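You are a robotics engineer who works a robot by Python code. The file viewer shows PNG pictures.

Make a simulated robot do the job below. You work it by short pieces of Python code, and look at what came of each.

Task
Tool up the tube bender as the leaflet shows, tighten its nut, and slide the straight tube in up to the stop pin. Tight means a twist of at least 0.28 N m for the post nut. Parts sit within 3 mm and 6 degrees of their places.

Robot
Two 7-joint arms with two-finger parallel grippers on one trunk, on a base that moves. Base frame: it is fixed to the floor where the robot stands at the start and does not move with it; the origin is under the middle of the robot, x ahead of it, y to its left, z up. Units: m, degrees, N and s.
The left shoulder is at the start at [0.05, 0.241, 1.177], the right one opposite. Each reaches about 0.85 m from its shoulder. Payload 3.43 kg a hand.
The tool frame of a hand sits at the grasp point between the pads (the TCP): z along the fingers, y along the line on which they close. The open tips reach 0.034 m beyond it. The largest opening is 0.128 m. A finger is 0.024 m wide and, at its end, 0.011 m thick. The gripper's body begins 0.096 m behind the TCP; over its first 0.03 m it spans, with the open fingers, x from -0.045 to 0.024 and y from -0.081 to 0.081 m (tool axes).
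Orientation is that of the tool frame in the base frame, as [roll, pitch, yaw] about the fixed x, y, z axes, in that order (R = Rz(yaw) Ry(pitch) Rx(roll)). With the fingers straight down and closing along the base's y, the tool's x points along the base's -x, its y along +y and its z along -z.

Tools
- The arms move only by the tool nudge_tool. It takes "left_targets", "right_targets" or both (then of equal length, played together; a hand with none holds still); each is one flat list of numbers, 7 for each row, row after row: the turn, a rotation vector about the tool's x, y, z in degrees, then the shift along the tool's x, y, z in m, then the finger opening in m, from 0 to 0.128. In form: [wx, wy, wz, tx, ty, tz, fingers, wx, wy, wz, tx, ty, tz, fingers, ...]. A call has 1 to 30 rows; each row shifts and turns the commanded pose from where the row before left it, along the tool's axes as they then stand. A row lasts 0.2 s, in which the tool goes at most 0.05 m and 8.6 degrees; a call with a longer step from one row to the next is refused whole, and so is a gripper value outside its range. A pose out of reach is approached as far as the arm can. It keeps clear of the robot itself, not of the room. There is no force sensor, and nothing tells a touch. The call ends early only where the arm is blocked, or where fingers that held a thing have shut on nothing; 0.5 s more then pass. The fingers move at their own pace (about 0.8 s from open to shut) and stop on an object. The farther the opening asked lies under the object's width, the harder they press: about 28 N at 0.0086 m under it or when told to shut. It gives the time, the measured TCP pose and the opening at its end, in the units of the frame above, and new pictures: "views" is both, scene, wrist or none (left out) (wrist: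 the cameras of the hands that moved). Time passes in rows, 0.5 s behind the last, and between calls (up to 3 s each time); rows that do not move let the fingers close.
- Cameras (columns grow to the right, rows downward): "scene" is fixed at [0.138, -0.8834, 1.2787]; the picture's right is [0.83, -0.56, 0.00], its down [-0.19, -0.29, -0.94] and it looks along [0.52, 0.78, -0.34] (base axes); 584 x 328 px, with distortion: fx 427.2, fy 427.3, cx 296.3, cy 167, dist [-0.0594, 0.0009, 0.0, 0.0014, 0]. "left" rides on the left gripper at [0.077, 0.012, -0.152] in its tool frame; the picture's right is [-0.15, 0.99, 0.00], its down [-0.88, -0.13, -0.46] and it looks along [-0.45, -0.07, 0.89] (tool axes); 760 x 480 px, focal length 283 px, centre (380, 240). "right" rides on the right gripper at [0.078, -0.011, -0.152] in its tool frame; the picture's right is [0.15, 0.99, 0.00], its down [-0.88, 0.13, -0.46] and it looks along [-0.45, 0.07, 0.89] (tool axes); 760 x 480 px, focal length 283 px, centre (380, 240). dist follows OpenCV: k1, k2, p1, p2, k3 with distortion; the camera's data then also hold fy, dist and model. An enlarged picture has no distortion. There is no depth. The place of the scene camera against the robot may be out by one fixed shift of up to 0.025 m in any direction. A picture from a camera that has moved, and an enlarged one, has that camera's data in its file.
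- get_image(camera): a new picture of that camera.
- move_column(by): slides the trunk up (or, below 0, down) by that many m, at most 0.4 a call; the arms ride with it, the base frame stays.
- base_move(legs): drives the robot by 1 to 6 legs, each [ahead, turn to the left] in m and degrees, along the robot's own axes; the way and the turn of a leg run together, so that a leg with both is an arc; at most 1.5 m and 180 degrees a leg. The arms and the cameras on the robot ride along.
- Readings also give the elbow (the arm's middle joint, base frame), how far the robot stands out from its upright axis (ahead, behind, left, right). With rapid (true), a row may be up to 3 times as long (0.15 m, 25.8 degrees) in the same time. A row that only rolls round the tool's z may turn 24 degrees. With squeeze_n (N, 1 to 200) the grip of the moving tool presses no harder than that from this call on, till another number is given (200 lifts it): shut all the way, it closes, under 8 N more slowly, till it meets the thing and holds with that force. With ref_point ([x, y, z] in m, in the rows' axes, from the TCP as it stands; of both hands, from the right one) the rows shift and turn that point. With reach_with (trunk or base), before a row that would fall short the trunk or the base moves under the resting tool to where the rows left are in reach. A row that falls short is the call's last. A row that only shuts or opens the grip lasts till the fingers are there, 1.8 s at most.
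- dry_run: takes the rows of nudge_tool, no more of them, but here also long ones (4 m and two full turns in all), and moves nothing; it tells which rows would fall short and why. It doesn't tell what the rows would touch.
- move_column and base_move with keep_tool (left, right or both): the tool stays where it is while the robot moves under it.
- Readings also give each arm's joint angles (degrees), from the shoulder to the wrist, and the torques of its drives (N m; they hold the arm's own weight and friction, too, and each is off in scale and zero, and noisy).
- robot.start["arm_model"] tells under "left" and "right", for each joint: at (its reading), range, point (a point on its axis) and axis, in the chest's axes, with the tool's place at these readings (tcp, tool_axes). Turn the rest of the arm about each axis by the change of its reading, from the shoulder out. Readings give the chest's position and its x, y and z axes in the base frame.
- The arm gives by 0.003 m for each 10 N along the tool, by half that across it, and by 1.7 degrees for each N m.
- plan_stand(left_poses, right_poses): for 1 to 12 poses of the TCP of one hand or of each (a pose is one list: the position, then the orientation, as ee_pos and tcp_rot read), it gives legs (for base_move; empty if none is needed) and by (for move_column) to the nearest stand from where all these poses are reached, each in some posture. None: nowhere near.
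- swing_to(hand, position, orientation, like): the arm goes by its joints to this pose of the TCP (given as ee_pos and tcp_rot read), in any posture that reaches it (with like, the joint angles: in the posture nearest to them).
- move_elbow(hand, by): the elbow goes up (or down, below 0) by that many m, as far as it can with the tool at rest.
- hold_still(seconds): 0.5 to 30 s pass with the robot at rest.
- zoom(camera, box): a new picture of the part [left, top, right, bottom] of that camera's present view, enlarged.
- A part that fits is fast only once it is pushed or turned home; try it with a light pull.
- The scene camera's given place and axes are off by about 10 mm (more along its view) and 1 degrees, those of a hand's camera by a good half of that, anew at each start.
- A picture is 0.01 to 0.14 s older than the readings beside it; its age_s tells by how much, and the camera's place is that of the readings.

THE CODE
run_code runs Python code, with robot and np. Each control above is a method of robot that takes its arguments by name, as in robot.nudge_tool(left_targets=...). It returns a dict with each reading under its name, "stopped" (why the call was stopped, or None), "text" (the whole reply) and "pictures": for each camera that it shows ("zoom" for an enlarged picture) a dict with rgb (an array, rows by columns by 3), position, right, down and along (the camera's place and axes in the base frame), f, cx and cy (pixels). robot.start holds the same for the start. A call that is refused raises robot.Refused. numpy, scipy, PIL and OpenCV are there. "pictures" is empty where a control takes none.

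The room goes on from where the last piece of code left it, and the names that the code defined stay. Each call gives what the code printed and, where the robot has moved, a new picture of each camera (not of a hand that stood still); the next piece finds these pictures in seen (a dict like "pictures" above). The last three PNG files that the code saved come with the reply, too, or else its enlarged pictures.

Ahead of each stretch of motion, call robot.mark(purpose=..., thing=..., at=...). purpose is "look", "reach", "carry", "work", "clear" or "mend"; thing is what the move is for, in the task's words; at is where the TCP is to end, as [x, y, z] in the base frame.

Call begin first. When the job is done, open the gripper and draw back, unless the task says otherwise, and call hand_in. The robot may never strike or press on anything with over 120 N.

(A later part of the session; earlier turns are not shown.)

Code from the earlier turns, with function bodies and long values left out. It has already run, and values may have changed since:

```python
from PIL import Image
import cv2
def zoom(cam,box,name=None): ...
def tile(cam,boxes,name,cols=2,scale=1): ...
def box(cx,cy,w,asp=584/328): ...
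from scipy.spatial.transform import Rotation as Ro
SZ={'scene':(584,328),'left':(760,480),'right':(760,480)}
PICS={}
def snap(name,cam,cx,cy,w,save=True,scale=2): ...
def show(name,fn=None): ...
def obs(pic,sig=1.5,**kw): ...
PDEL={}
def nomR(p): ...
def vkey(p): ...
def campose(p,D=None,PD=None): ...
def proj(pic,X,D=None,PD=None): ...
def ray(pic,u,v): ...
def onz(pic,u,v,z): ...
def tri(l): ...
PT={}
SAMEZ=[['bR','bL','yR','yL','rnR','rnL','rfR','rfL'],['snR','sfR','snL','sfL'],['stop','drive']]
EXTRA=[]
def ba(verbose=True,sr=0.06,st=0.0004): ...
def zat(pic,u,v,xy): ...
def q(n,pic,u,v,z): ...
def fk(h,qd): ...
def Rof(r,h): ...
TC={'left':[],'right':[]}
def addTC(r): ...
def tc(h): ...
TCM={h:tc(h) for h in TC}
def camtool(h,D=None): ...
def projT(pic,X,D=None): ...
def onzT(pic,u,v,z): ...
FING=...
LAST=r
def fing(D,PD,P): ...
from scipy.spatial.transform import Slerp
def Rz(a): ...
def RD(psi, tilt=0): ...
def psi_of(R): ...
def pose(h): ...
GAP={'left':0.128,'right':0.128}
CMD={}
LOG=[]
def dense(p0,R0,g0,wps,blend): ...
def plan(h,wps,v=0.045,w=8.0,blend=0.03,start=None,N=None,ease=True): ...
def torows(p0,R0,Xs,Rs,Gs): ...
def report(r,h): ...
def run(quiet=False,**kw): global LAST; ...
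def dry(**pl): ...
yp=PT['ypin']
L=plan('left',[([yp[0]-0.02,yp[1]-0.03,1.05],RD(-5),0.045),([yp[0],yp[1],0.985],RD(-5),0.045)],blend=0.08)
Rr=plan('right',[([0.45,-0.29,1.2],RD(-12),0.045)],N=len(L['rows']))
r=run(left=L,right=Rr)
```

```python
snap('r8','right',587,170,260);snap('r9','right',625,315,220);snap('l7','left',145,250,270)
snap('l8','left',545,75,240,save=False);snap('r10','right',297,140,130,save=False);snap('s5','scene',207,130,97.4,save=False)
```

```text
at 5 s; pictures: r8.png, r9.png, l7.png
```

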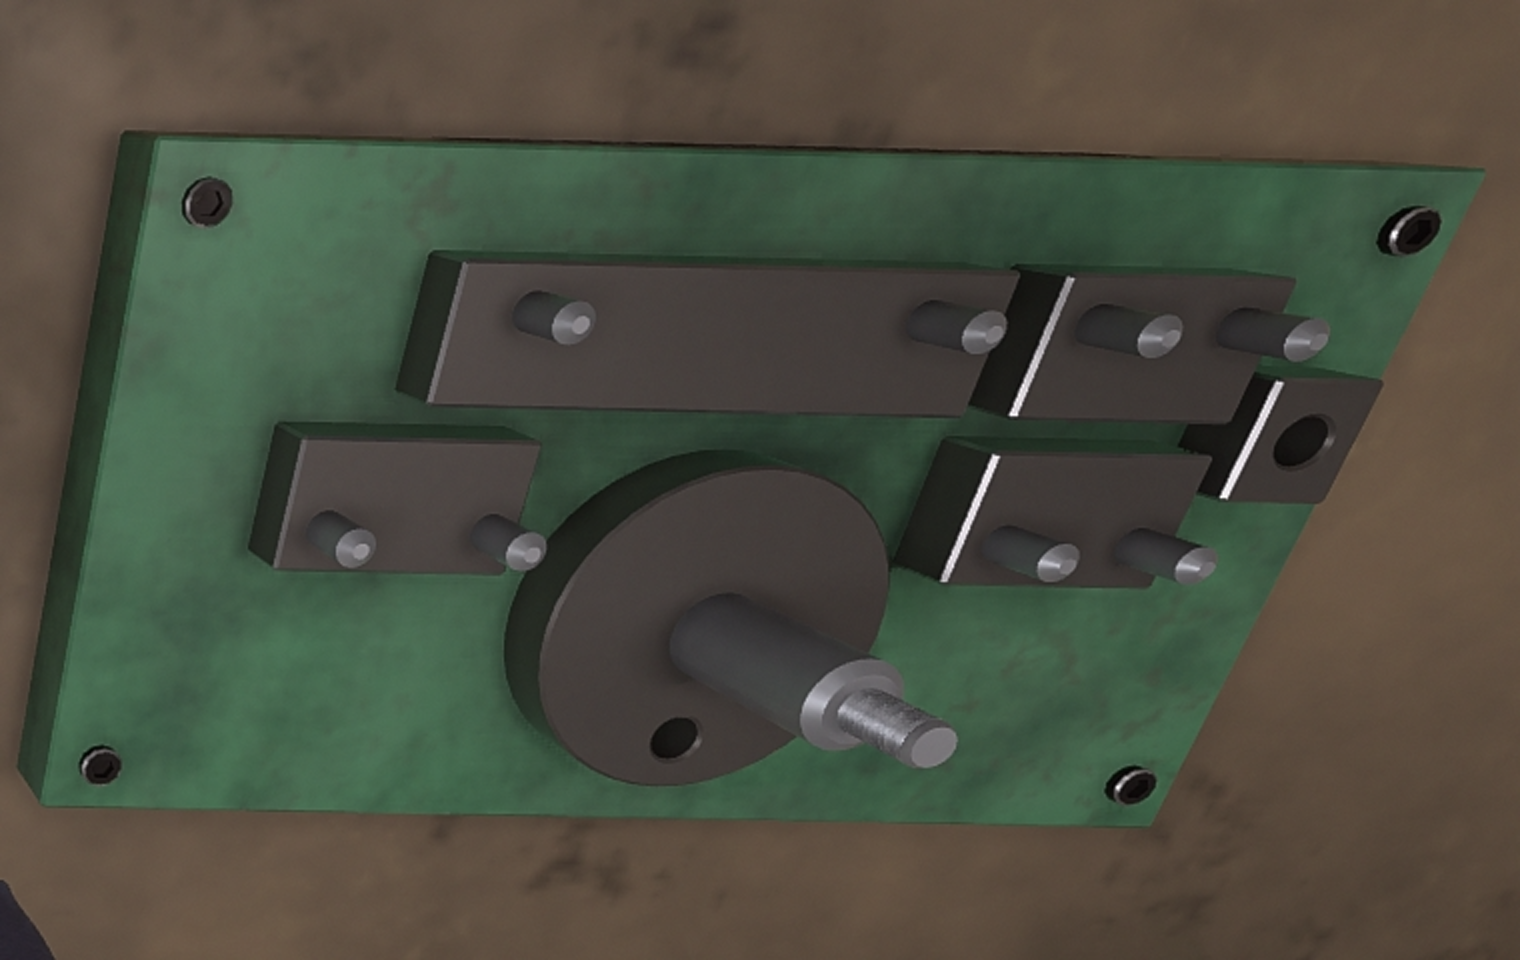

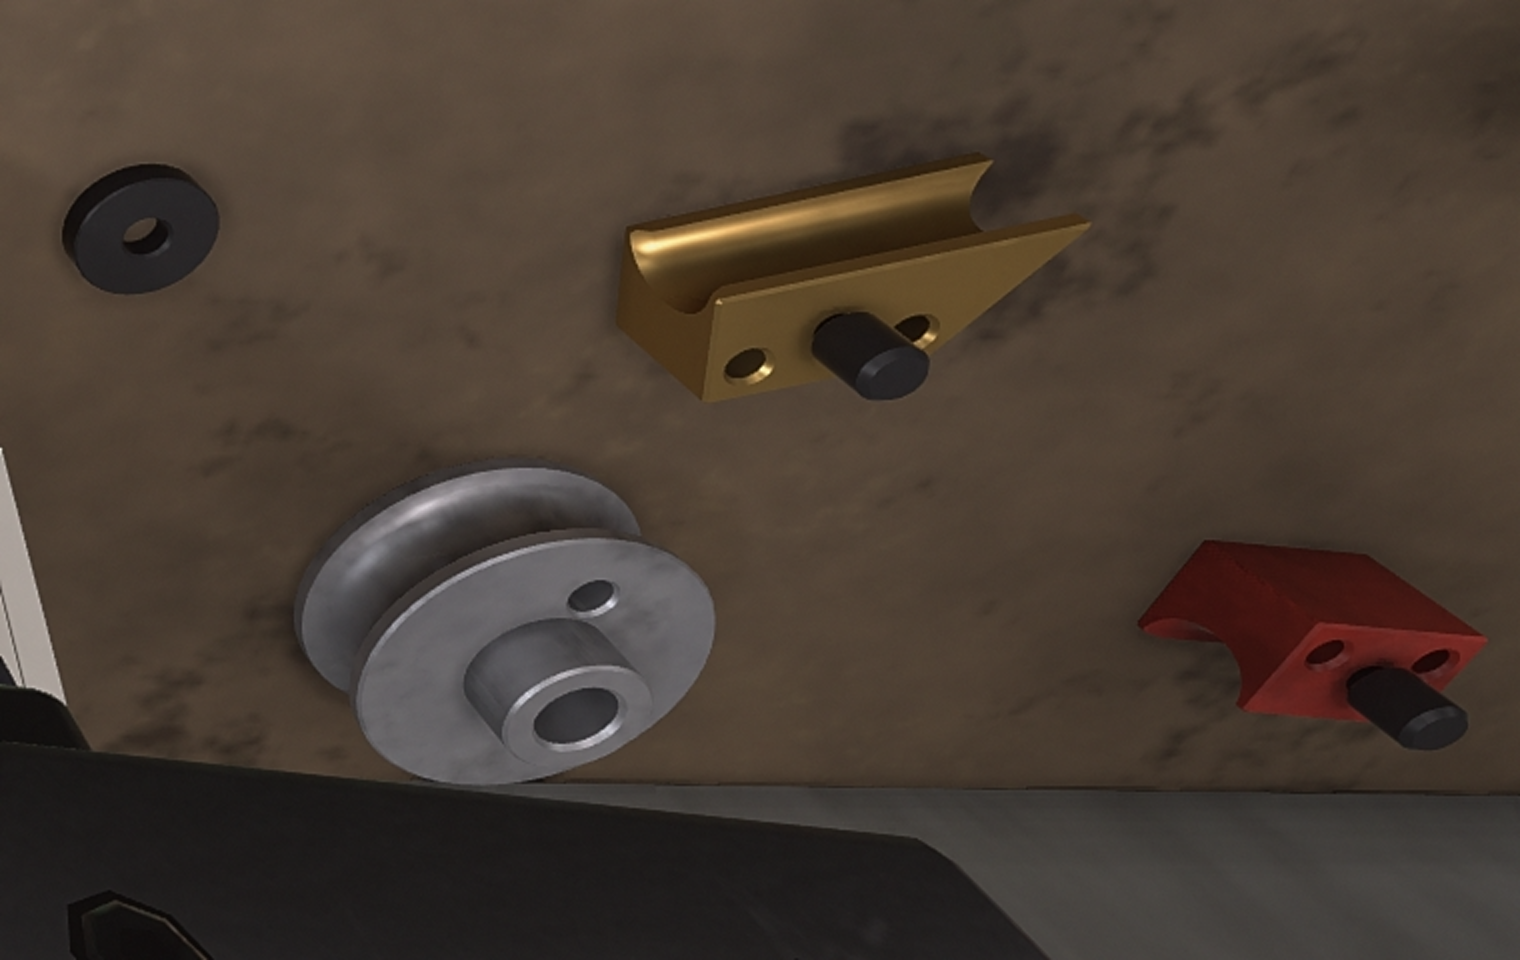

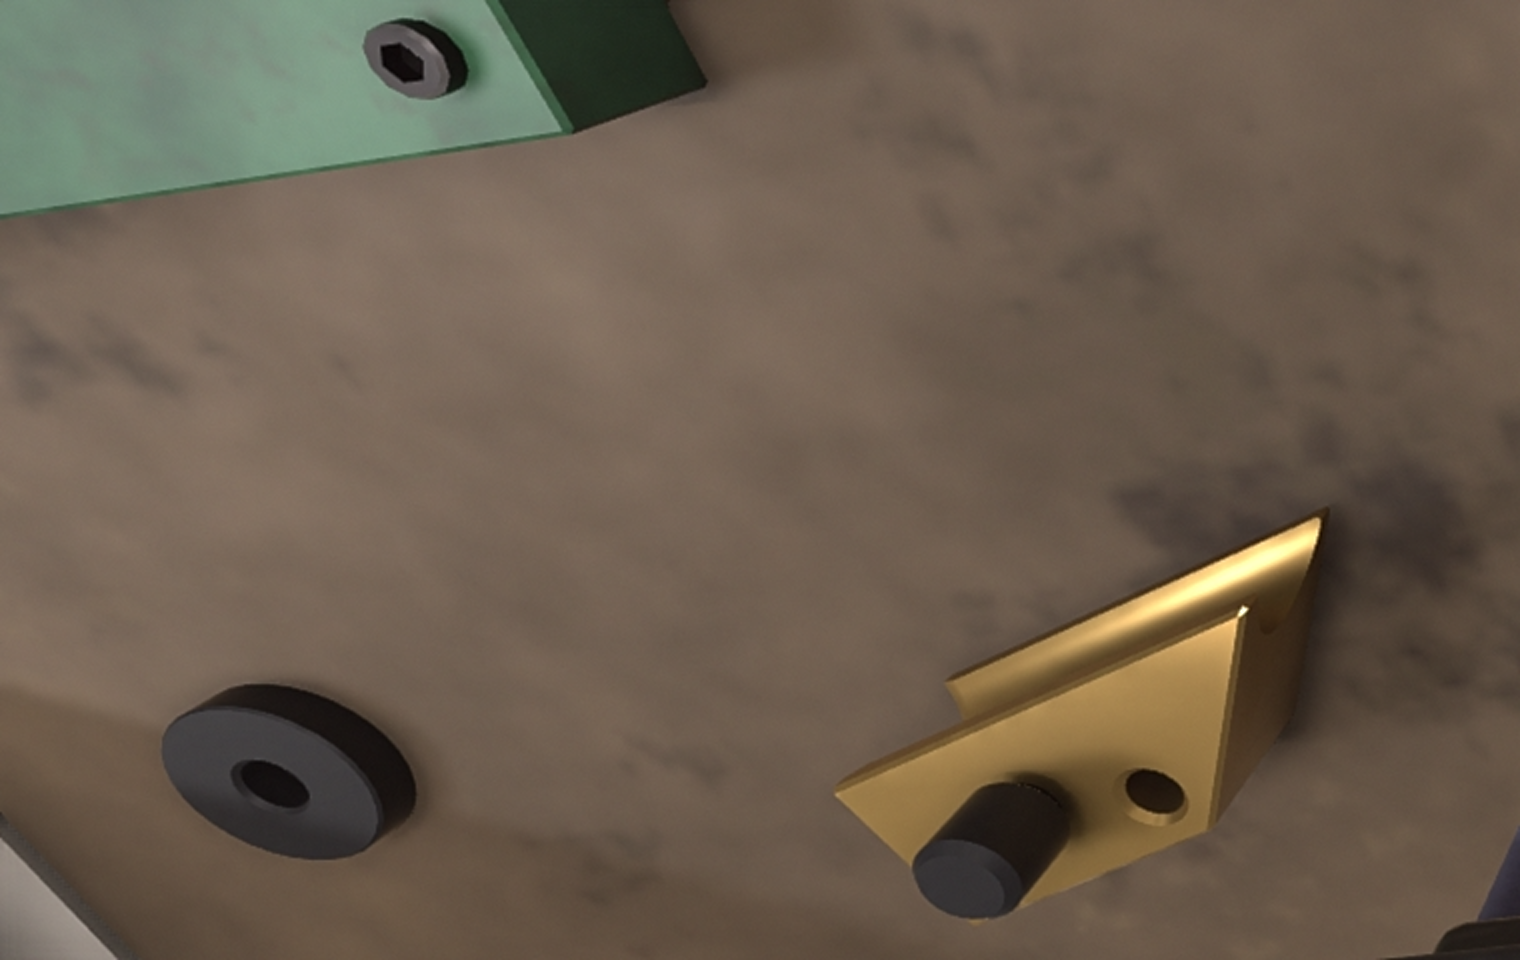

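```python
show('l8');show('r10');show('s5')
```

```text
at 5 s; pictures: l8.png, r10.png, s5.png
```

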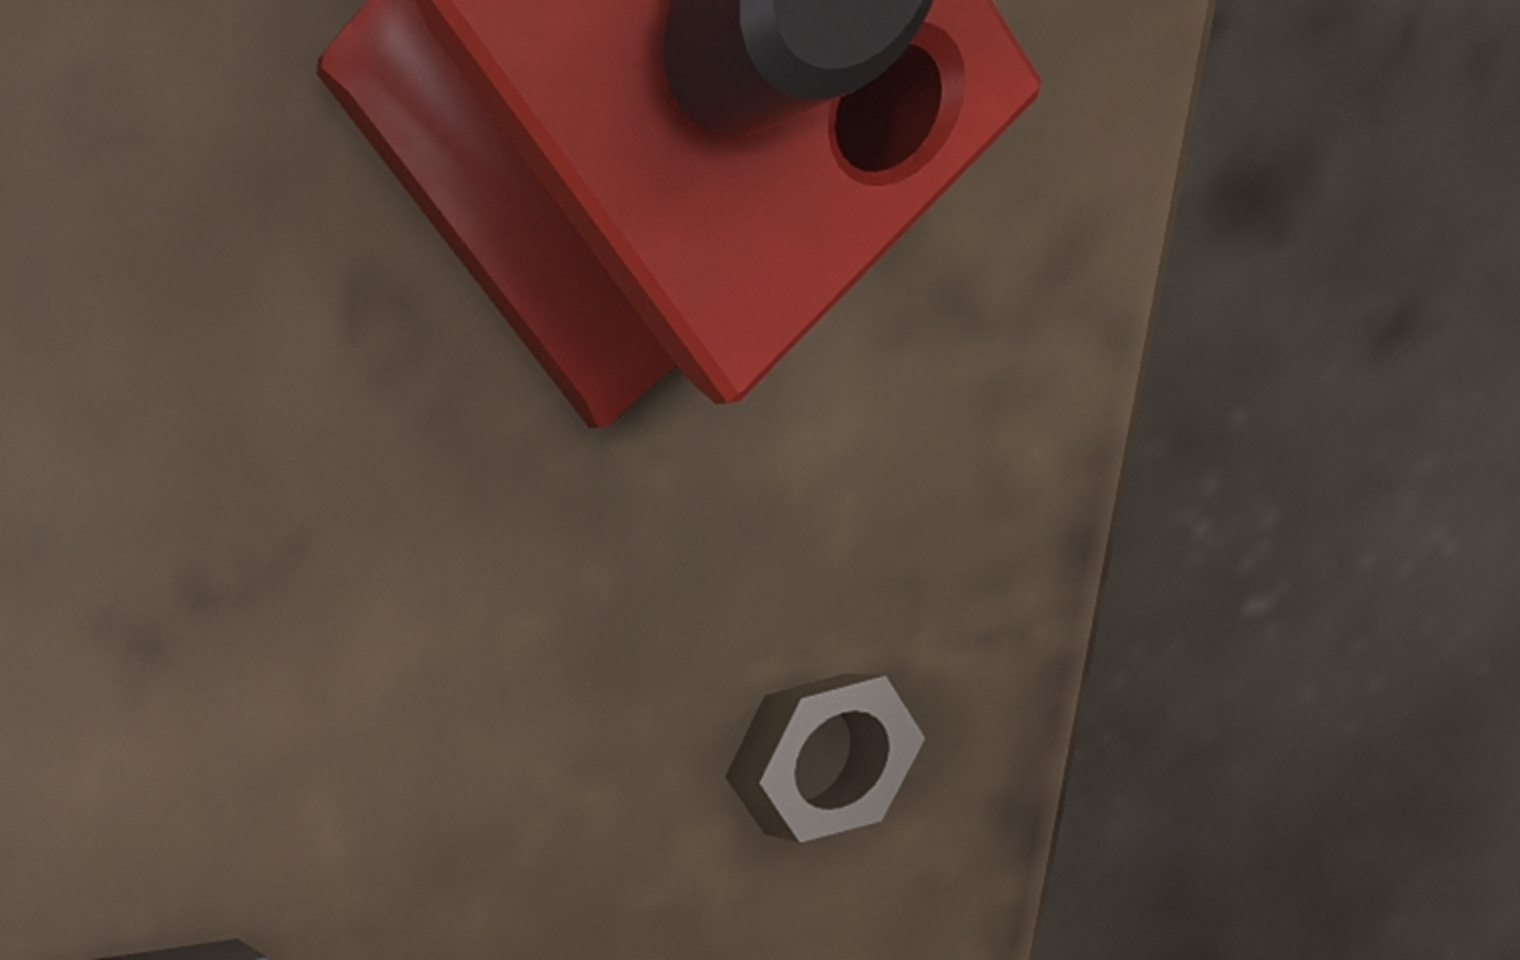

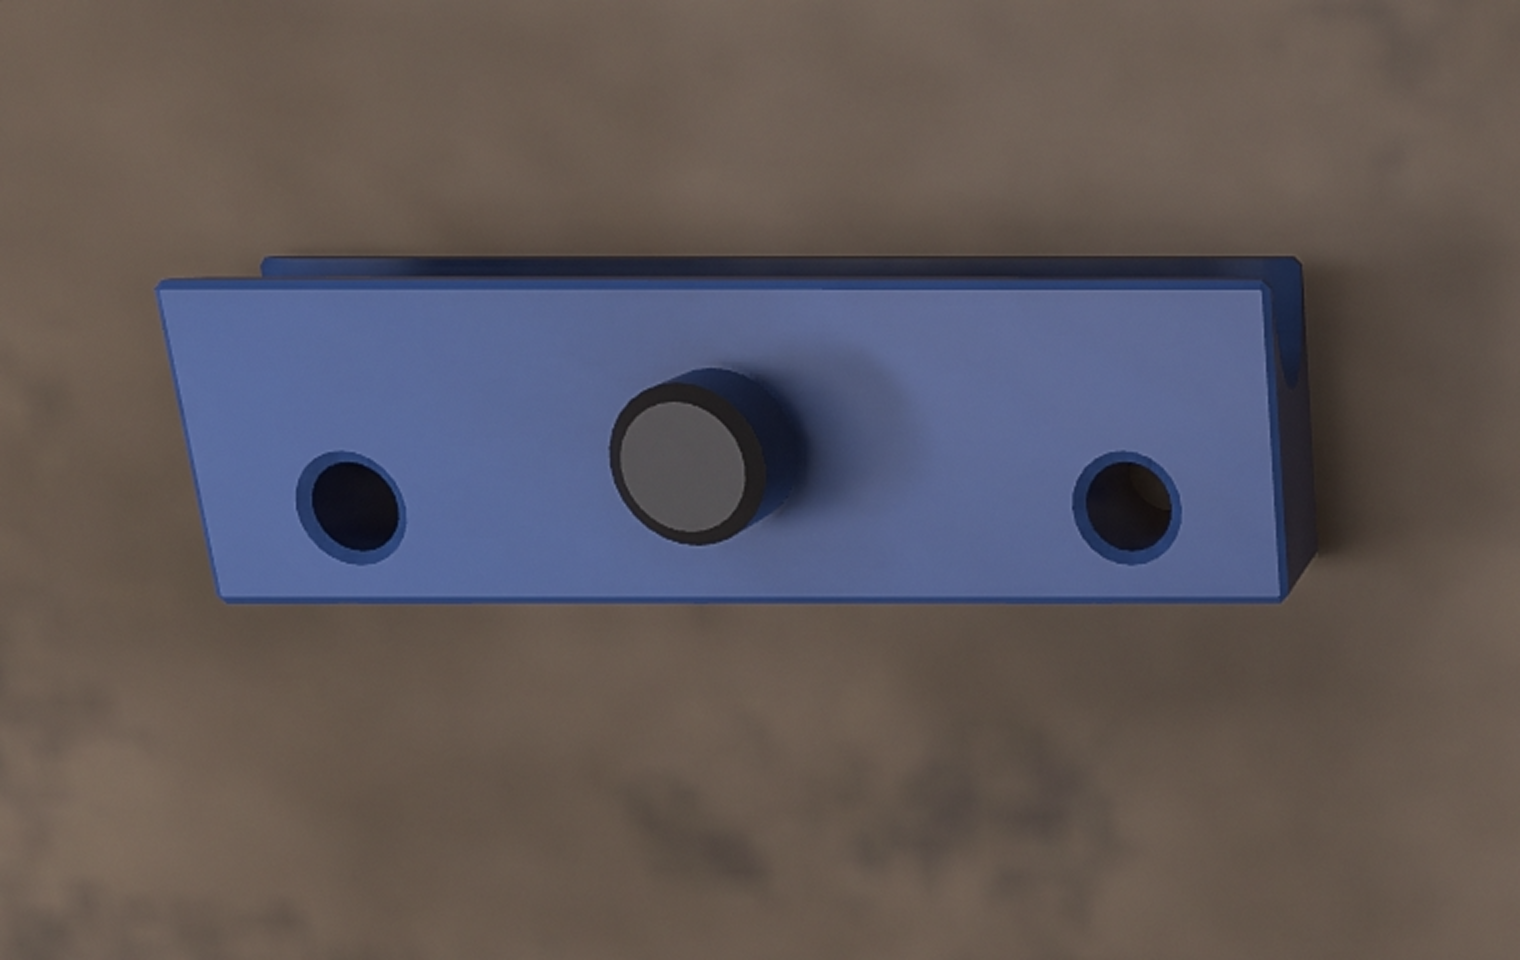

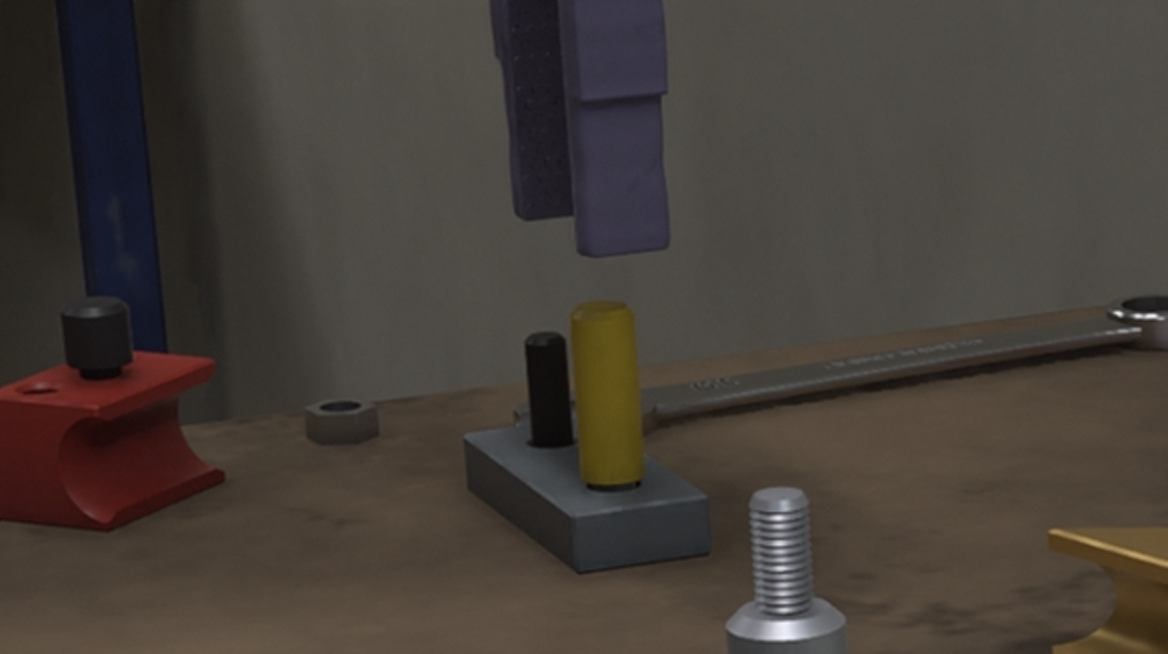

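```python
obs('r8',bR=(580,324),bL=(995,333),yR=(360.5,551),yL=(531.5,554),rnR=(1172,336),rnL=(1320,338),rfR=(1068,564),rfL=(1207,566.5),stop=(1305,442),drive=(676.5,739.5),post=(934,746),snR=(209,202),snL=(1416,230),sfR=(102.5,767),sfL=(1135,786))
obs('r9',2,wash=(147,235),ya=(749,366),ky=(896,375),ytip=(1092,225),fhole=(593,599),ftop=(578,718),r2a=(1328,655),r2b=(1436,663),k2=(1438,729))
obs('l7',2.5,sfL=(408,59),wash=(270,783),yb=(1152,796),ky=(960,886))
obs('l8',2,nut=(842,760),r1b=(896,104))
obs('r10',2,ba_=(351,507),bb=(1127,507),kb=(683,466))
obs('l6',2,ypin=(683,326),bpin=(1068,218),hA=(512,106),hB=(1168,11),hC=(551,344))
SAMEZ[3].append('r1b'); PT['r1b']=onz('l8',896,104,0.9)
ba(sr=0.08,st=0.0006)
for v in PDEL.values(): print(np.degrees(v[:3]),v[3:]*1000)
def overlay(pic,pts,fn=None,T=False):
    p=PICS[pic]; s=p['scale']; im=cv2.resize(p['rgb'],None,fx=s,fy=s,interpolation=cv2.INTER_CUBIC)
    for X in pts:
        X=np.atleast_2d(X); uv=(projT if T else proj)(pic,X)
        for u in uv: cv2.circle(im,(int(u[0]*16-8),int(u[1]*16-8)),(48 if len(X)==1 else 18),(0,255,255),-1,cv2.LINE_AA,4)
    Image.fromarray(im).save(fn or pic+'.png')
def circ(c,r,z=None,n=24):
    a=np.linspace(0,2*np.pi,n,endpoint=False); return np.stack([c[0]+r*np.cos(a),c[1]+r*np.sin(a),np.full(n,c[2] if z is None else z)],1)
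def tpose(pic):
    p=PICS[pic]; Rc,c=campose(p); Rt,t=camtool(p['cam']); R=Rc@Rt.T; return c-R@t,R
p,R=tpose('l6'); print(p)
overlay('s5',[p+R@np.array([sx*0.0118,sy,0.034]) for sx in(-1,1) for sy in(-0.023,0.023)])
N=np.array([onz('l8',*uv,PT['nut'][2]) for uv in [(886,676),(924,738),(882,820),(801,842),(760,783),(802,699)]]); d=N-N.mean(0); print(N.mean(0),np.linalg.norm(d,axis=1),np.degrees(np.arctan2(d[:,1],d[:,0])))
```

```text
scene [1.16 1.02 0.49] [-10.6   9.6  -0.3] sd [0.04 0.06 0.07] [1.3 1.9 2. ]
left [-0.12  0.53 -0.29] [-6.9  3.2  1.2] sd [0.11 0.07 0.06] [0.3 0.4 2.3]
right [-0.21 -0.06  0.19] [-2.4 -0.2  6.6] sd [0.09 0.07 0.06] [0.3 0.4 2.2]
bL [0.4612 0.0534 0.933 ] [0.9 0.4 2.1]
bR [ 0.4527 -0.0463  0.933 ] [0.9 0.4 2.1]
ba_ [ 0.4293 -0.4693  0.8991] [1.1 0.9 2.1]
bb [ 0.4356 -0.3696  0.8991] [1.  0.7 2.1]
bpin [0.6811 0.478  0.9108] [1.1 0.8 2.2]
drive [0.5728 0.0188 0.9109] [1.  0.5 2.1]
fhole [0.8585 0.1553 0.8994] [1.5 1.  2.3]
ftop [0.8867 0.1452 0.9199] [1.6 1.  2.3]
hA [0.6556 0.4036 0.8783] [1.  0.6 2.2]
hB [0.6642 0.5022 0.8783] [1.1 0.8 2.2]
hC [0.6942 0.4001 0.8783] [1.1 0.6 2.2]
k1 [0.5746 0.5531 0.921 ] [1.1 1.1 2.1]
k2 [0.9091 0.4115 0.921 ] [1.5 1.3 2.1]
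kb [ 0.4244 -0.419   0.921 ] [1.  0.8 2.1]
ky [0.756  0.1932 0.921 ] [1.1 0.6 2.1]
nut [0.6565 0.5834 0.8708] [1.1 1.1 2.3]
post [0.5416 0.0214 0.9922] [0.9 0.4 2.1]
r1a [0.5546 0.5491 0.8991] [1.1 1.1 2.1]
r1b [0.5846 0.5696 0.8991] [1.1 1.  2.1]
r2a [0.8989 0.3966 0.8991] [1.4 1.1 2.1]
r2b [0.9054 0.4321 0.8991] [1.4 1.1 2.1]
rfL [0.5237 0.1274 0.933 ] [0.9 0.4 2.1]
rfR [0.5206 0.0914 0.933 ] [0.9 0.4 2.1]
ring [0.9212 0.5459 0.8726] [2.1 2.4 2.5]
rnL [0.4678 0.1321 0.933 ] [0.9 0.4 2.1]
rnR [0.4648 0.0962 0.933 ] [0.9 0.4 2.1]
sfL [0.6048 0.1716 0.8945] [1.  0.5 2.1]
sfR [ 0.5783 -0.137   0.8945] [1.  0.5 2.1]
snL [0.4504 0.1847 0.8945] [1.  0.4 2.1]
snR [ 0.424  -0.1238  0.8945] [1.  0.4 2.1]
stop [0.4986 0.1617 0.9108] [1.  0.4 2.1]
wash [0.7329 0.0095 0.8701] [1.1 0.5 2.2]
yL [ 0.5089 -0.046   0.933 ] [1.  0.4 2.1]
yR [ 0.5052 -0.0899  0.933 ] [1.  0.4 2.1]
ya [0.7689 0.1737 0.8992] [1.1 0.6 2.1]
yb [0.7598 0.2167 0.8991] [1.1 0.6 2.1]
ypin [0.6767 0.4242 0.9313] [1.  0.6 2.2]
ytip [0.7241 0.2528 0.8991] [1.1 0.6 2.1]
cost 34.427317079691846 410 max view dev 0.09260117565498345 0.0006111569687797667
[ 0.0049 -0.0032  0.0312] [-0.0571  0.244  -0.1403]
[0.0288 0.0345 0.0115] [-0.2165  0.0894 -0.0445]
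[ 0.0142 -0.0081 -0.0926] [-0.037  -0.2686  0.0661]
[-0.0354 -0.0009 -0.0657] [-0.1903 -0.6112 -0.2441]
[-0.0178  0.0028  0.0728] [0.0882 0.0429 0.1272]
[ 0.0092 -0.0319  0.0402] [0.4466 0.4637 0.245 ]
[0.6757 0.4234 0.9859]
[0.6566 0.5834 0.8708] [0.011  0.0108 0.011  0.011  0.011  0.011 ] [ 151.7648   92.3108   32.4217  -27.6232  -87.8468 -147.9967]
at 5 s; pictures: s5.png
```

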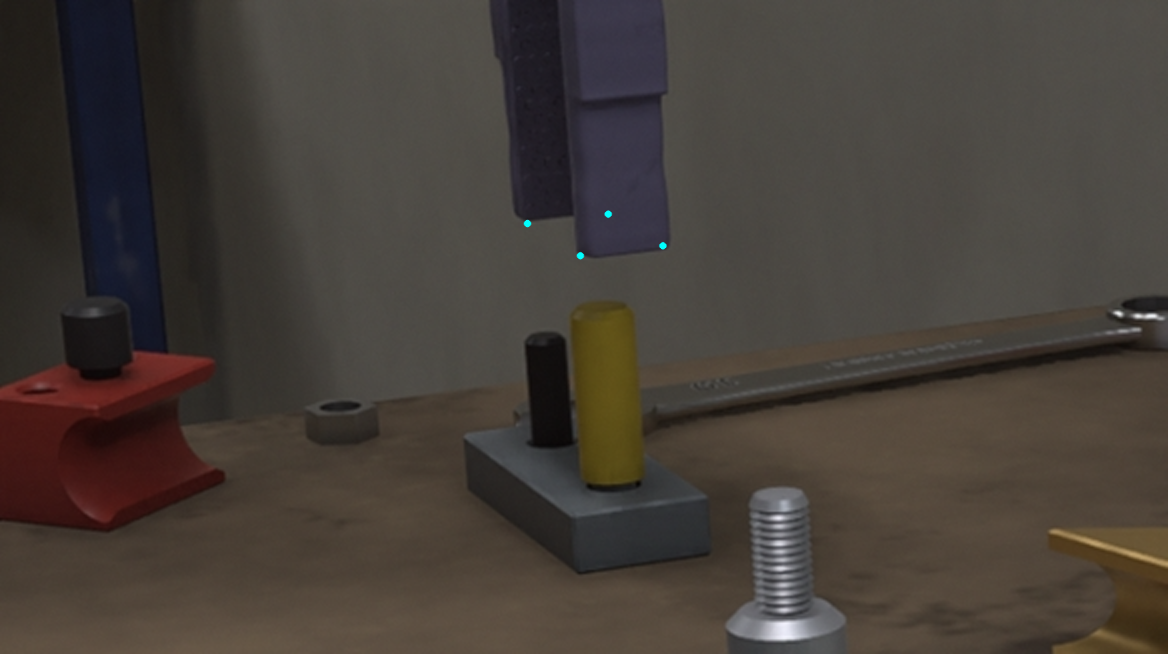

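```python
TOBS=[('s5','l6',[0.0118,0.023,0.034],(526,219.5),1.5)]
def tobs(D,PD,P):
    r=[]
    for pic,hp,X,uv,s in TOBS:
        p=PICS[hp]; Rc,c=campose(p,D,PD); Rt,t=camtool(p['cam'],D); R=Rc@Rt.T
        r.append((proj(pic,c+R@(np.array(X)-t),D,PD)-uv)/s)
    return np.concatenate(r)
EXTRA[:]=[fing,tobs]
ba(['ypin','stop','post','drive','nut','wash'],sr=0.08,st=0.0006)
def grip(h,g,**kw):
    global LAST
    r=robot.nudge_tool(**{h+'_targets':[0,0,0,0,0,0,g]},**kw); GAP[h]=g; LAST=r; LOG.append(r); report(r,h)
    if r['stopped']: print('STOPPED',r['stopped'])
    return r
def mark(purpose,thing,at): robot.mark(purpose=purpose,thing=thing,at=[round(float(a),4) for a in at])
yp=PT['ypin']; g=np.array([yp[0],yp[1],yp[2]-0.026+0.034])
mark('reach','stop pin',g)
run(left=plan('left',[(g,RD(-4),0.036)],v=0.025))
r=grip('left',0.0)
snap('l9','left',390,230,126.7)
```

```text
scene [1.16 1.02 0.49] [-10.2  10.5   0.2] sd [0.04 0.06 0.07] [1.1 1.  1.8]
left [-0.12  0.53 -0.29] [-6.8  3.1  2.4] sd [0.1  0.07 0.06] [0.3 0.4 0.7]
right [-0.21 -0.06  0.19] [-2.4 -0.2  7.7] sd [0.09 0.07 0.06] [0.3 0.3 0.7]
drive [0.5733 0.0187 0.9098] [0.6 0.5 0.7]
nut [0.6569 0.5835 0.8697] [0.7 1.1 0.9]
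post [0.5421 0.0213 0.9912] [0.5 0.4 0.7]
stop [0.4991 0.1617 0.9098] [0.5 0.4 0.7]
wash [0.7333 0.0095 0.869 ] [0.7 0.5 0.8]
ypin [0.6772 0.4241 0.9302] [0.6 0.6 0.7]
cost 34.59846367279247 412 max view dev 0.09141535800775816 0.000633807015395922
left t 5.9 pos [0.6775 0.4245 0.9379] psi -4.26 err mm [ 0.38  0.33 -0.23] deg [ 0.07  0.17 -0.26] | read [0.6779, 0.4237, 0.9368] gap 0.036 
   q [90.3, 83.5, -91.0, 88.7, -89.9, 89.5, -166.9] tq [8.25, 0.68, 6.08, -0.13, 0.04, 0.1, 0.0] elb [0.3849, 0.4898, 1.1762] chest [0.1677, -0.0182, 1.1771]
left t 6.7 pos [0.6777 0.4246 0.938 ] psi -4.25 err mm [ 0.56  0.44 -0.19] deg [ 0.07  0.14 -0.25] | read [0.678, 0.4238, 0.9369] gap 0.0172 
   q [90.3, 83.5, -90.9, 88.7, -89.9, 89.4, -166.9] tq [7.54, 0.0, 5.83, -0.35, 0.07, 0.13, 0.0] elb [0.3849, 0.4898, 1.1762] chest [0.1677, -0.0182, 1.1771]
at 7 s; pictures: scene, left, l9.png
```

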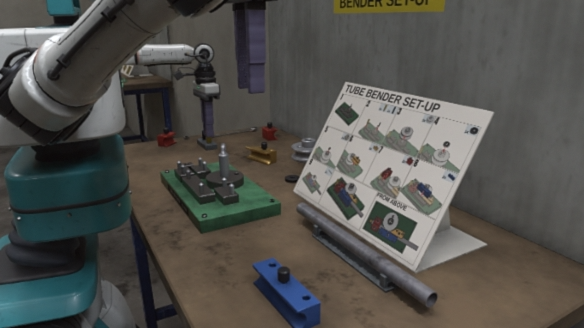

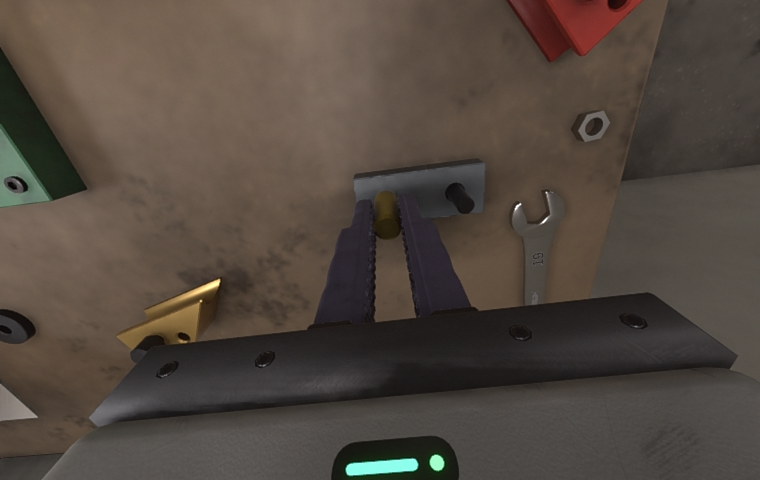

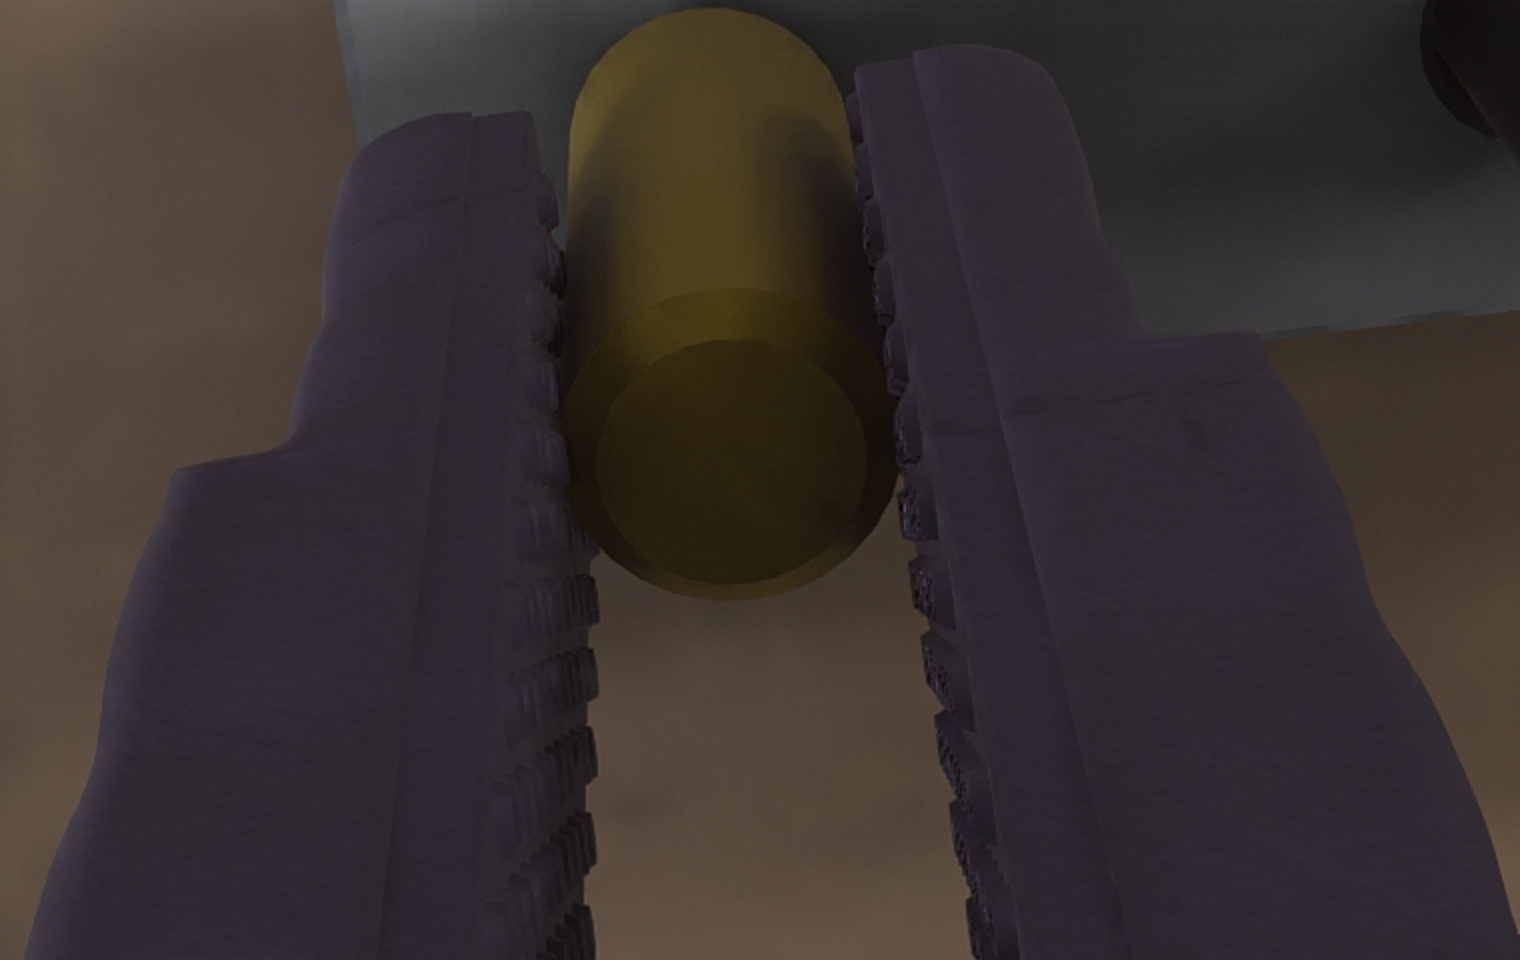

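```python
ZT=0.862
print(onzT('l9',733,462,0.938-PT['ypin'][2]))
p,R=pose('left'); s=PT['stop']
mark('carry','stop pin',[s[0],s[1],0.969])
L=plan('left',[([p[0],p[1],0.965],R),([p[0],p[1],1.03],R),([s[0],s[1],1.03],RD(-4)),([s[0],s[1],0.992],RD(-4))],blend=0.035); dry(left=L)
run(left=L)
def at(name,cam,X,w=None,save=True):
    p=dict(robot.get_image(camera=cam)['pictures'][cam]); p['cam']=cam;p['scale']=1; PICS['_']=p
    u=proj('_',X); return snap(name,cam,float(u[0]),float(u[1]),w or SZ[cam][0]/6+0.05,save=save)
at('l10','left',s,200);at('s6','scene',s+[0,0,0.02]);at('r11','right',s)
```

```text
[0.0004 0.0001 0.0078]
every row is in reach [11]
left t 9.3 pos [0.4999 0.1611 0.9952] psi -3.77 err mm [ 0.88 -0.63  3.23] deg [ 0.05 -0.03  0.23] | read [0.5002, 0.1603, 0.9925] gap 0.0172 
   q [101.7, 68.9, -89.4, 140.9, -78.4, 94.1, -99.2] tq [7.35, -0.67, 4.78, -1.24, 0.1, 0.07, -0.04] elb [0.4524, 0.4573, 1.204] chest [0.1677, -0.0181, 1.1773]
at 9 s; pictures: scene, left, l10.png, s6.png, r11.png
```

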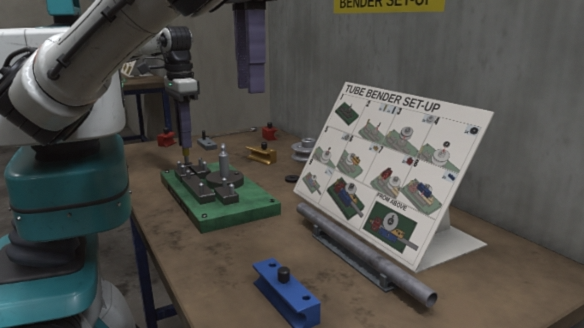

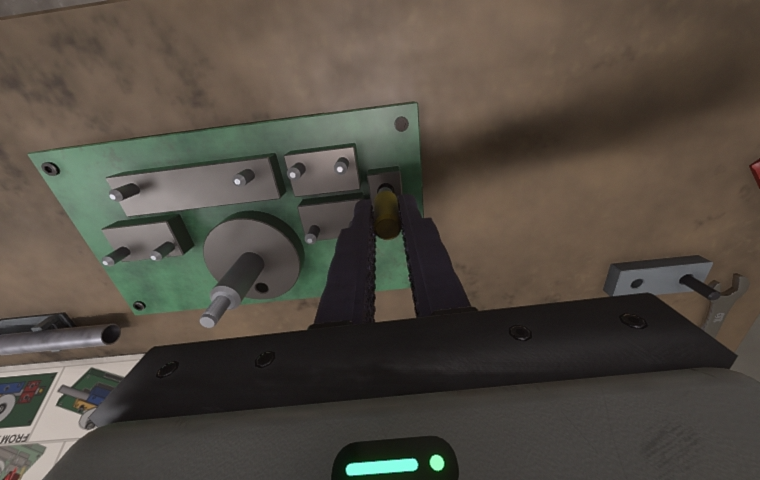

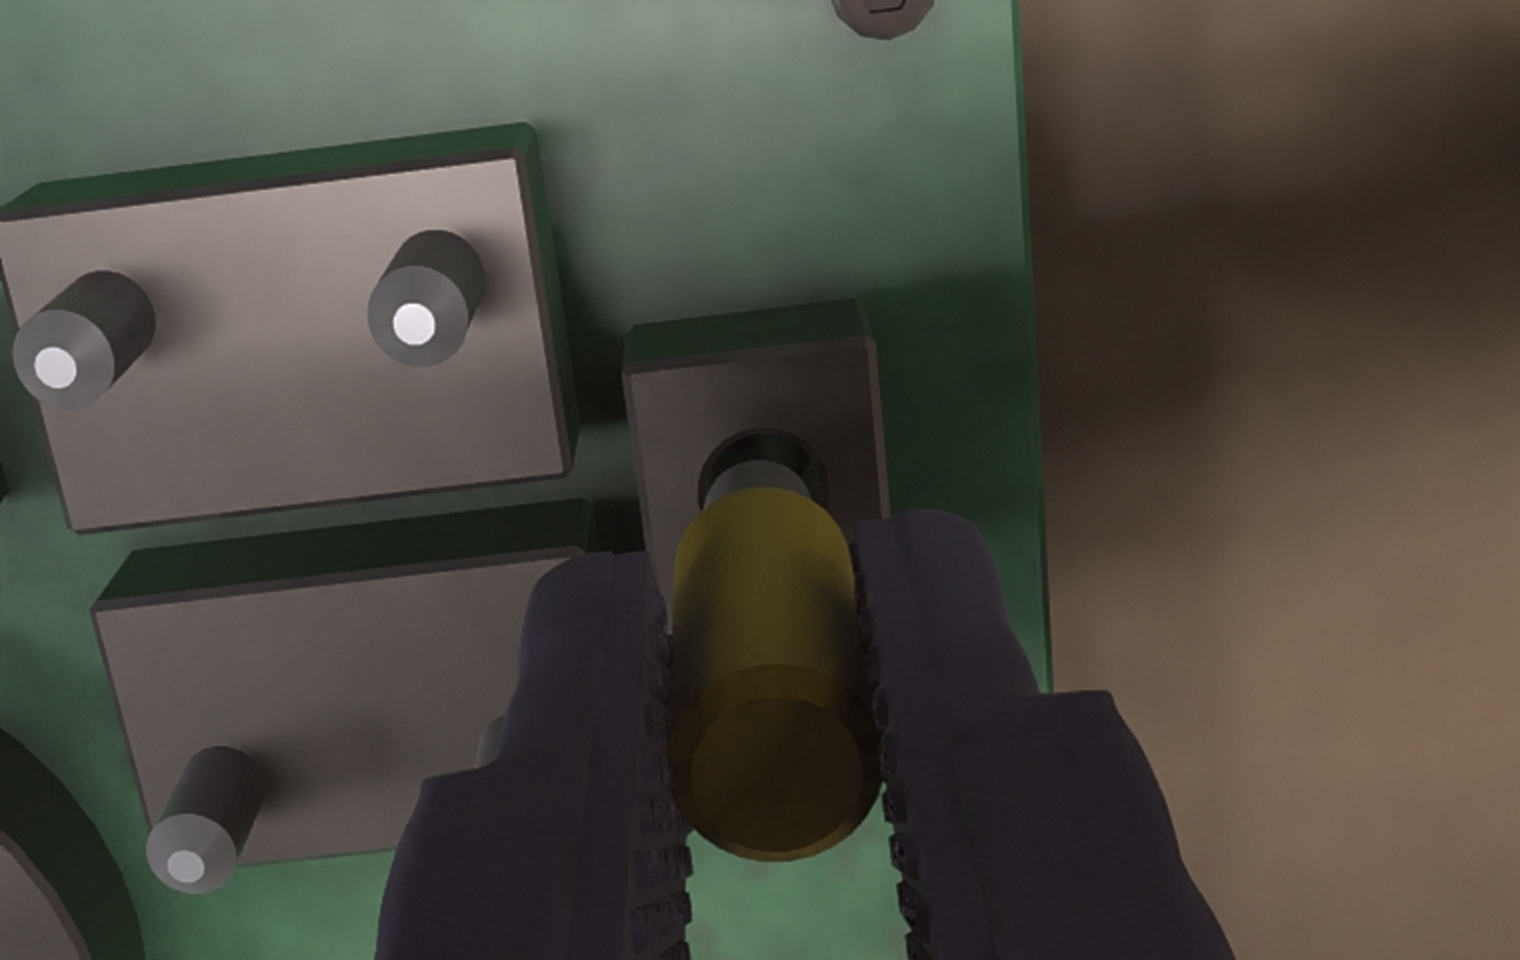

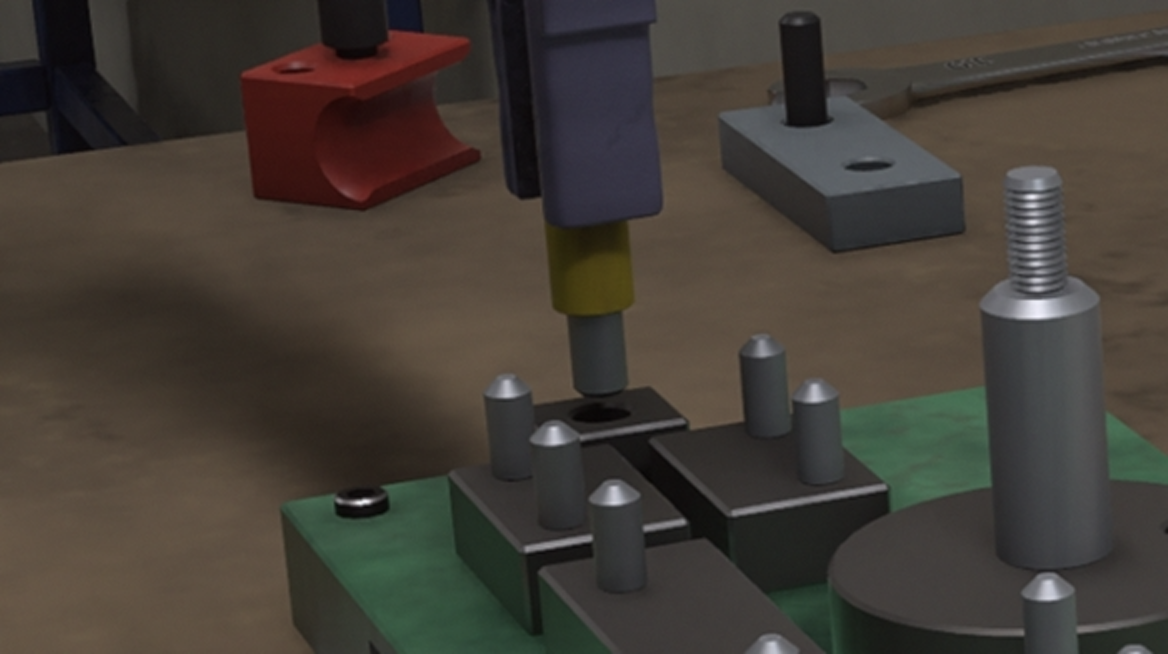

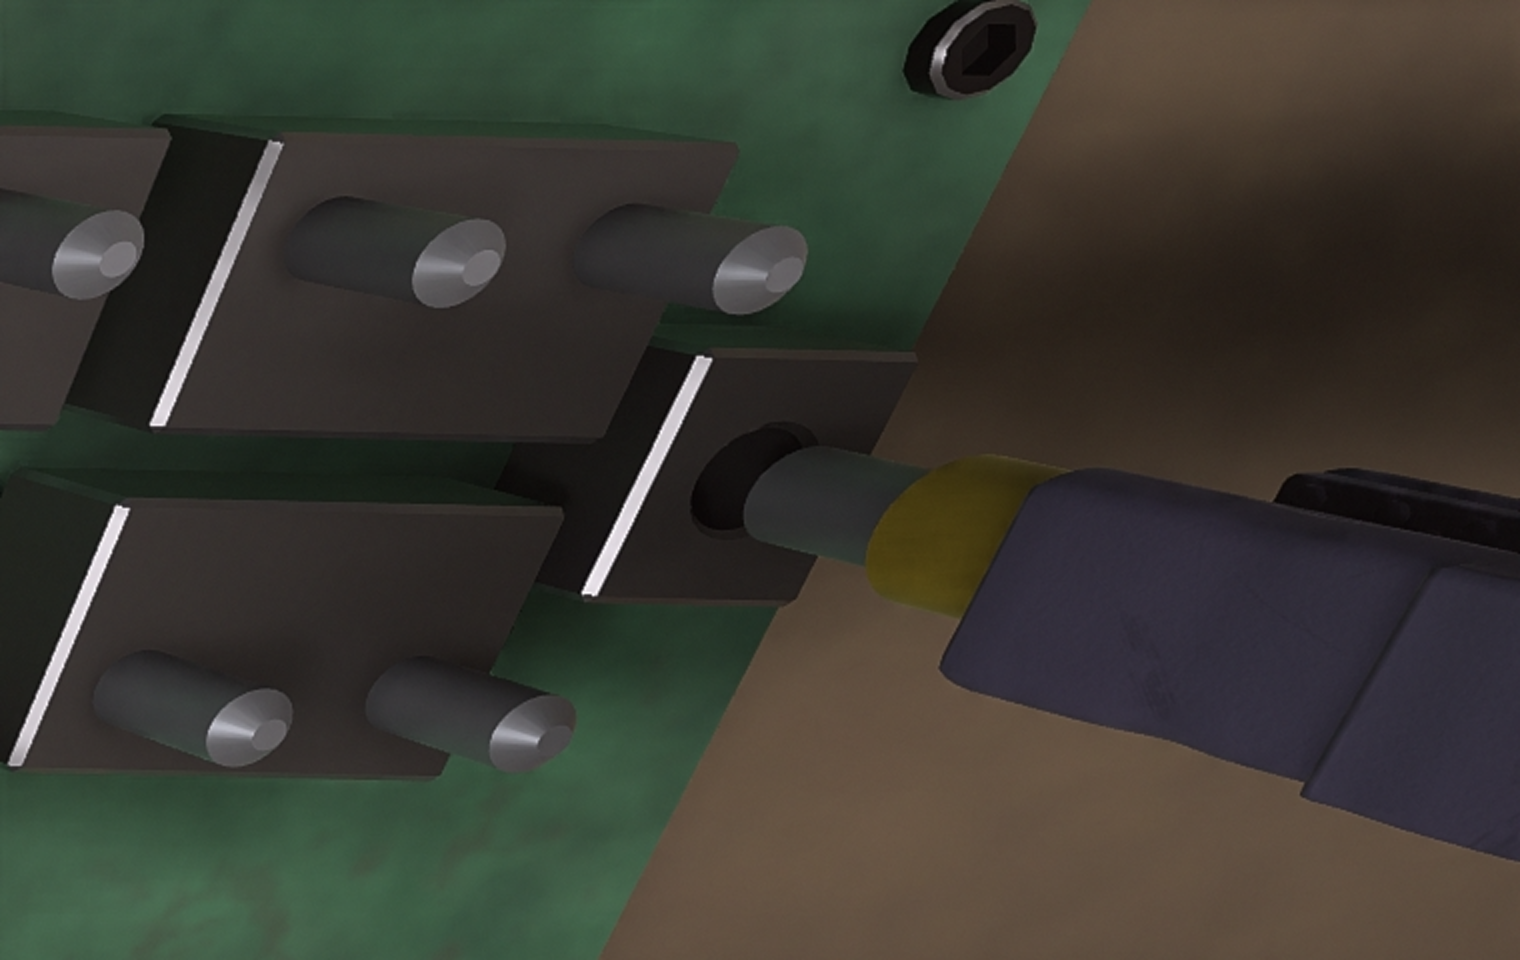

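```python
from scipy.ndimage import map_coordinates, gaussian_filter
PEGS=['bR','bL','yR','yL','rnR','rnL','rfR','rfL']
def grad(pic):
    p=PICS[pic]
    if 'G' not in p:
        im=np.log(p['rgb'].astype(float)+12)
        p['G']=[[gaussian_filter(im[...,k],1.0,order=o) for k in range(3)] for o in((0,1),(1,0))]
    return p['G']
def escore(pic,uv,nrm):
    G=grad(pic); s=PICS[pic]['scale']; c=[uv[...,1]/s-0.5,uv[...,0]/s-0.5]
    return np.sqrt(sum((map_coordinates(G[0][k],c,order=1)*nrm[...,0]+map_coordinates(G[1][k],c,order=1)*nrm[...,1])**2 for k in range(3)))
def findc(pic,curves,rng=24,cap=0.06):
    U=[];Nn=[]
    for X in curves:
        u=proj(pic,X); t=np.roll(u,-1,0)-np.roll(u,1,0); n=np.stack([t[:,1],-t[:,0]],1); U.append(u);Nn.append(n/np.linalg.norm(n,axis=1)[:,None])
    U=np.concatenate(U);Nn=np.concatenate(Nn); b=np.zeros(2)
    for r_,st in((rng,1.5),(2,0.25)):
        a=np.arange(-r_,r_+.01,st); S=np.stack(np.meshgrid(a,a),-1).reshape(-1,1,2)+b
        e=escore(pic,U[None]+S,Nn[None]); sc=(e/(e+cap)).mean(1); b=S[sc.argmax(),0]
    return b,sc.max()
z=PT['rnL'][2]
print(np.linalg.norm(onz('l10',392.5,324,z)-onz('l10',434.5,324,z))/2,np.linalg.norm(onz('l10',368,316,z-.003)-onz('l10',470,316,z-.003))/2, zat('l10',419,316,onz('l10',413.5,324,z)))
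z=PT['post'][2];print(np.linalg.norm(onz('l2',775,807,z)-onz('l2',819,807,z))/2)
obs('l10',rnR=(55,367),rnL=(413.5,324),rfR=(185,867))
snap('l11','left',215,235,330)
```

```text
0.002086339422894951 0.005129056420070965 [0.4695 0.132  0.9283]
0.005026333359146891
at 9 s; pictures: l11.png
```

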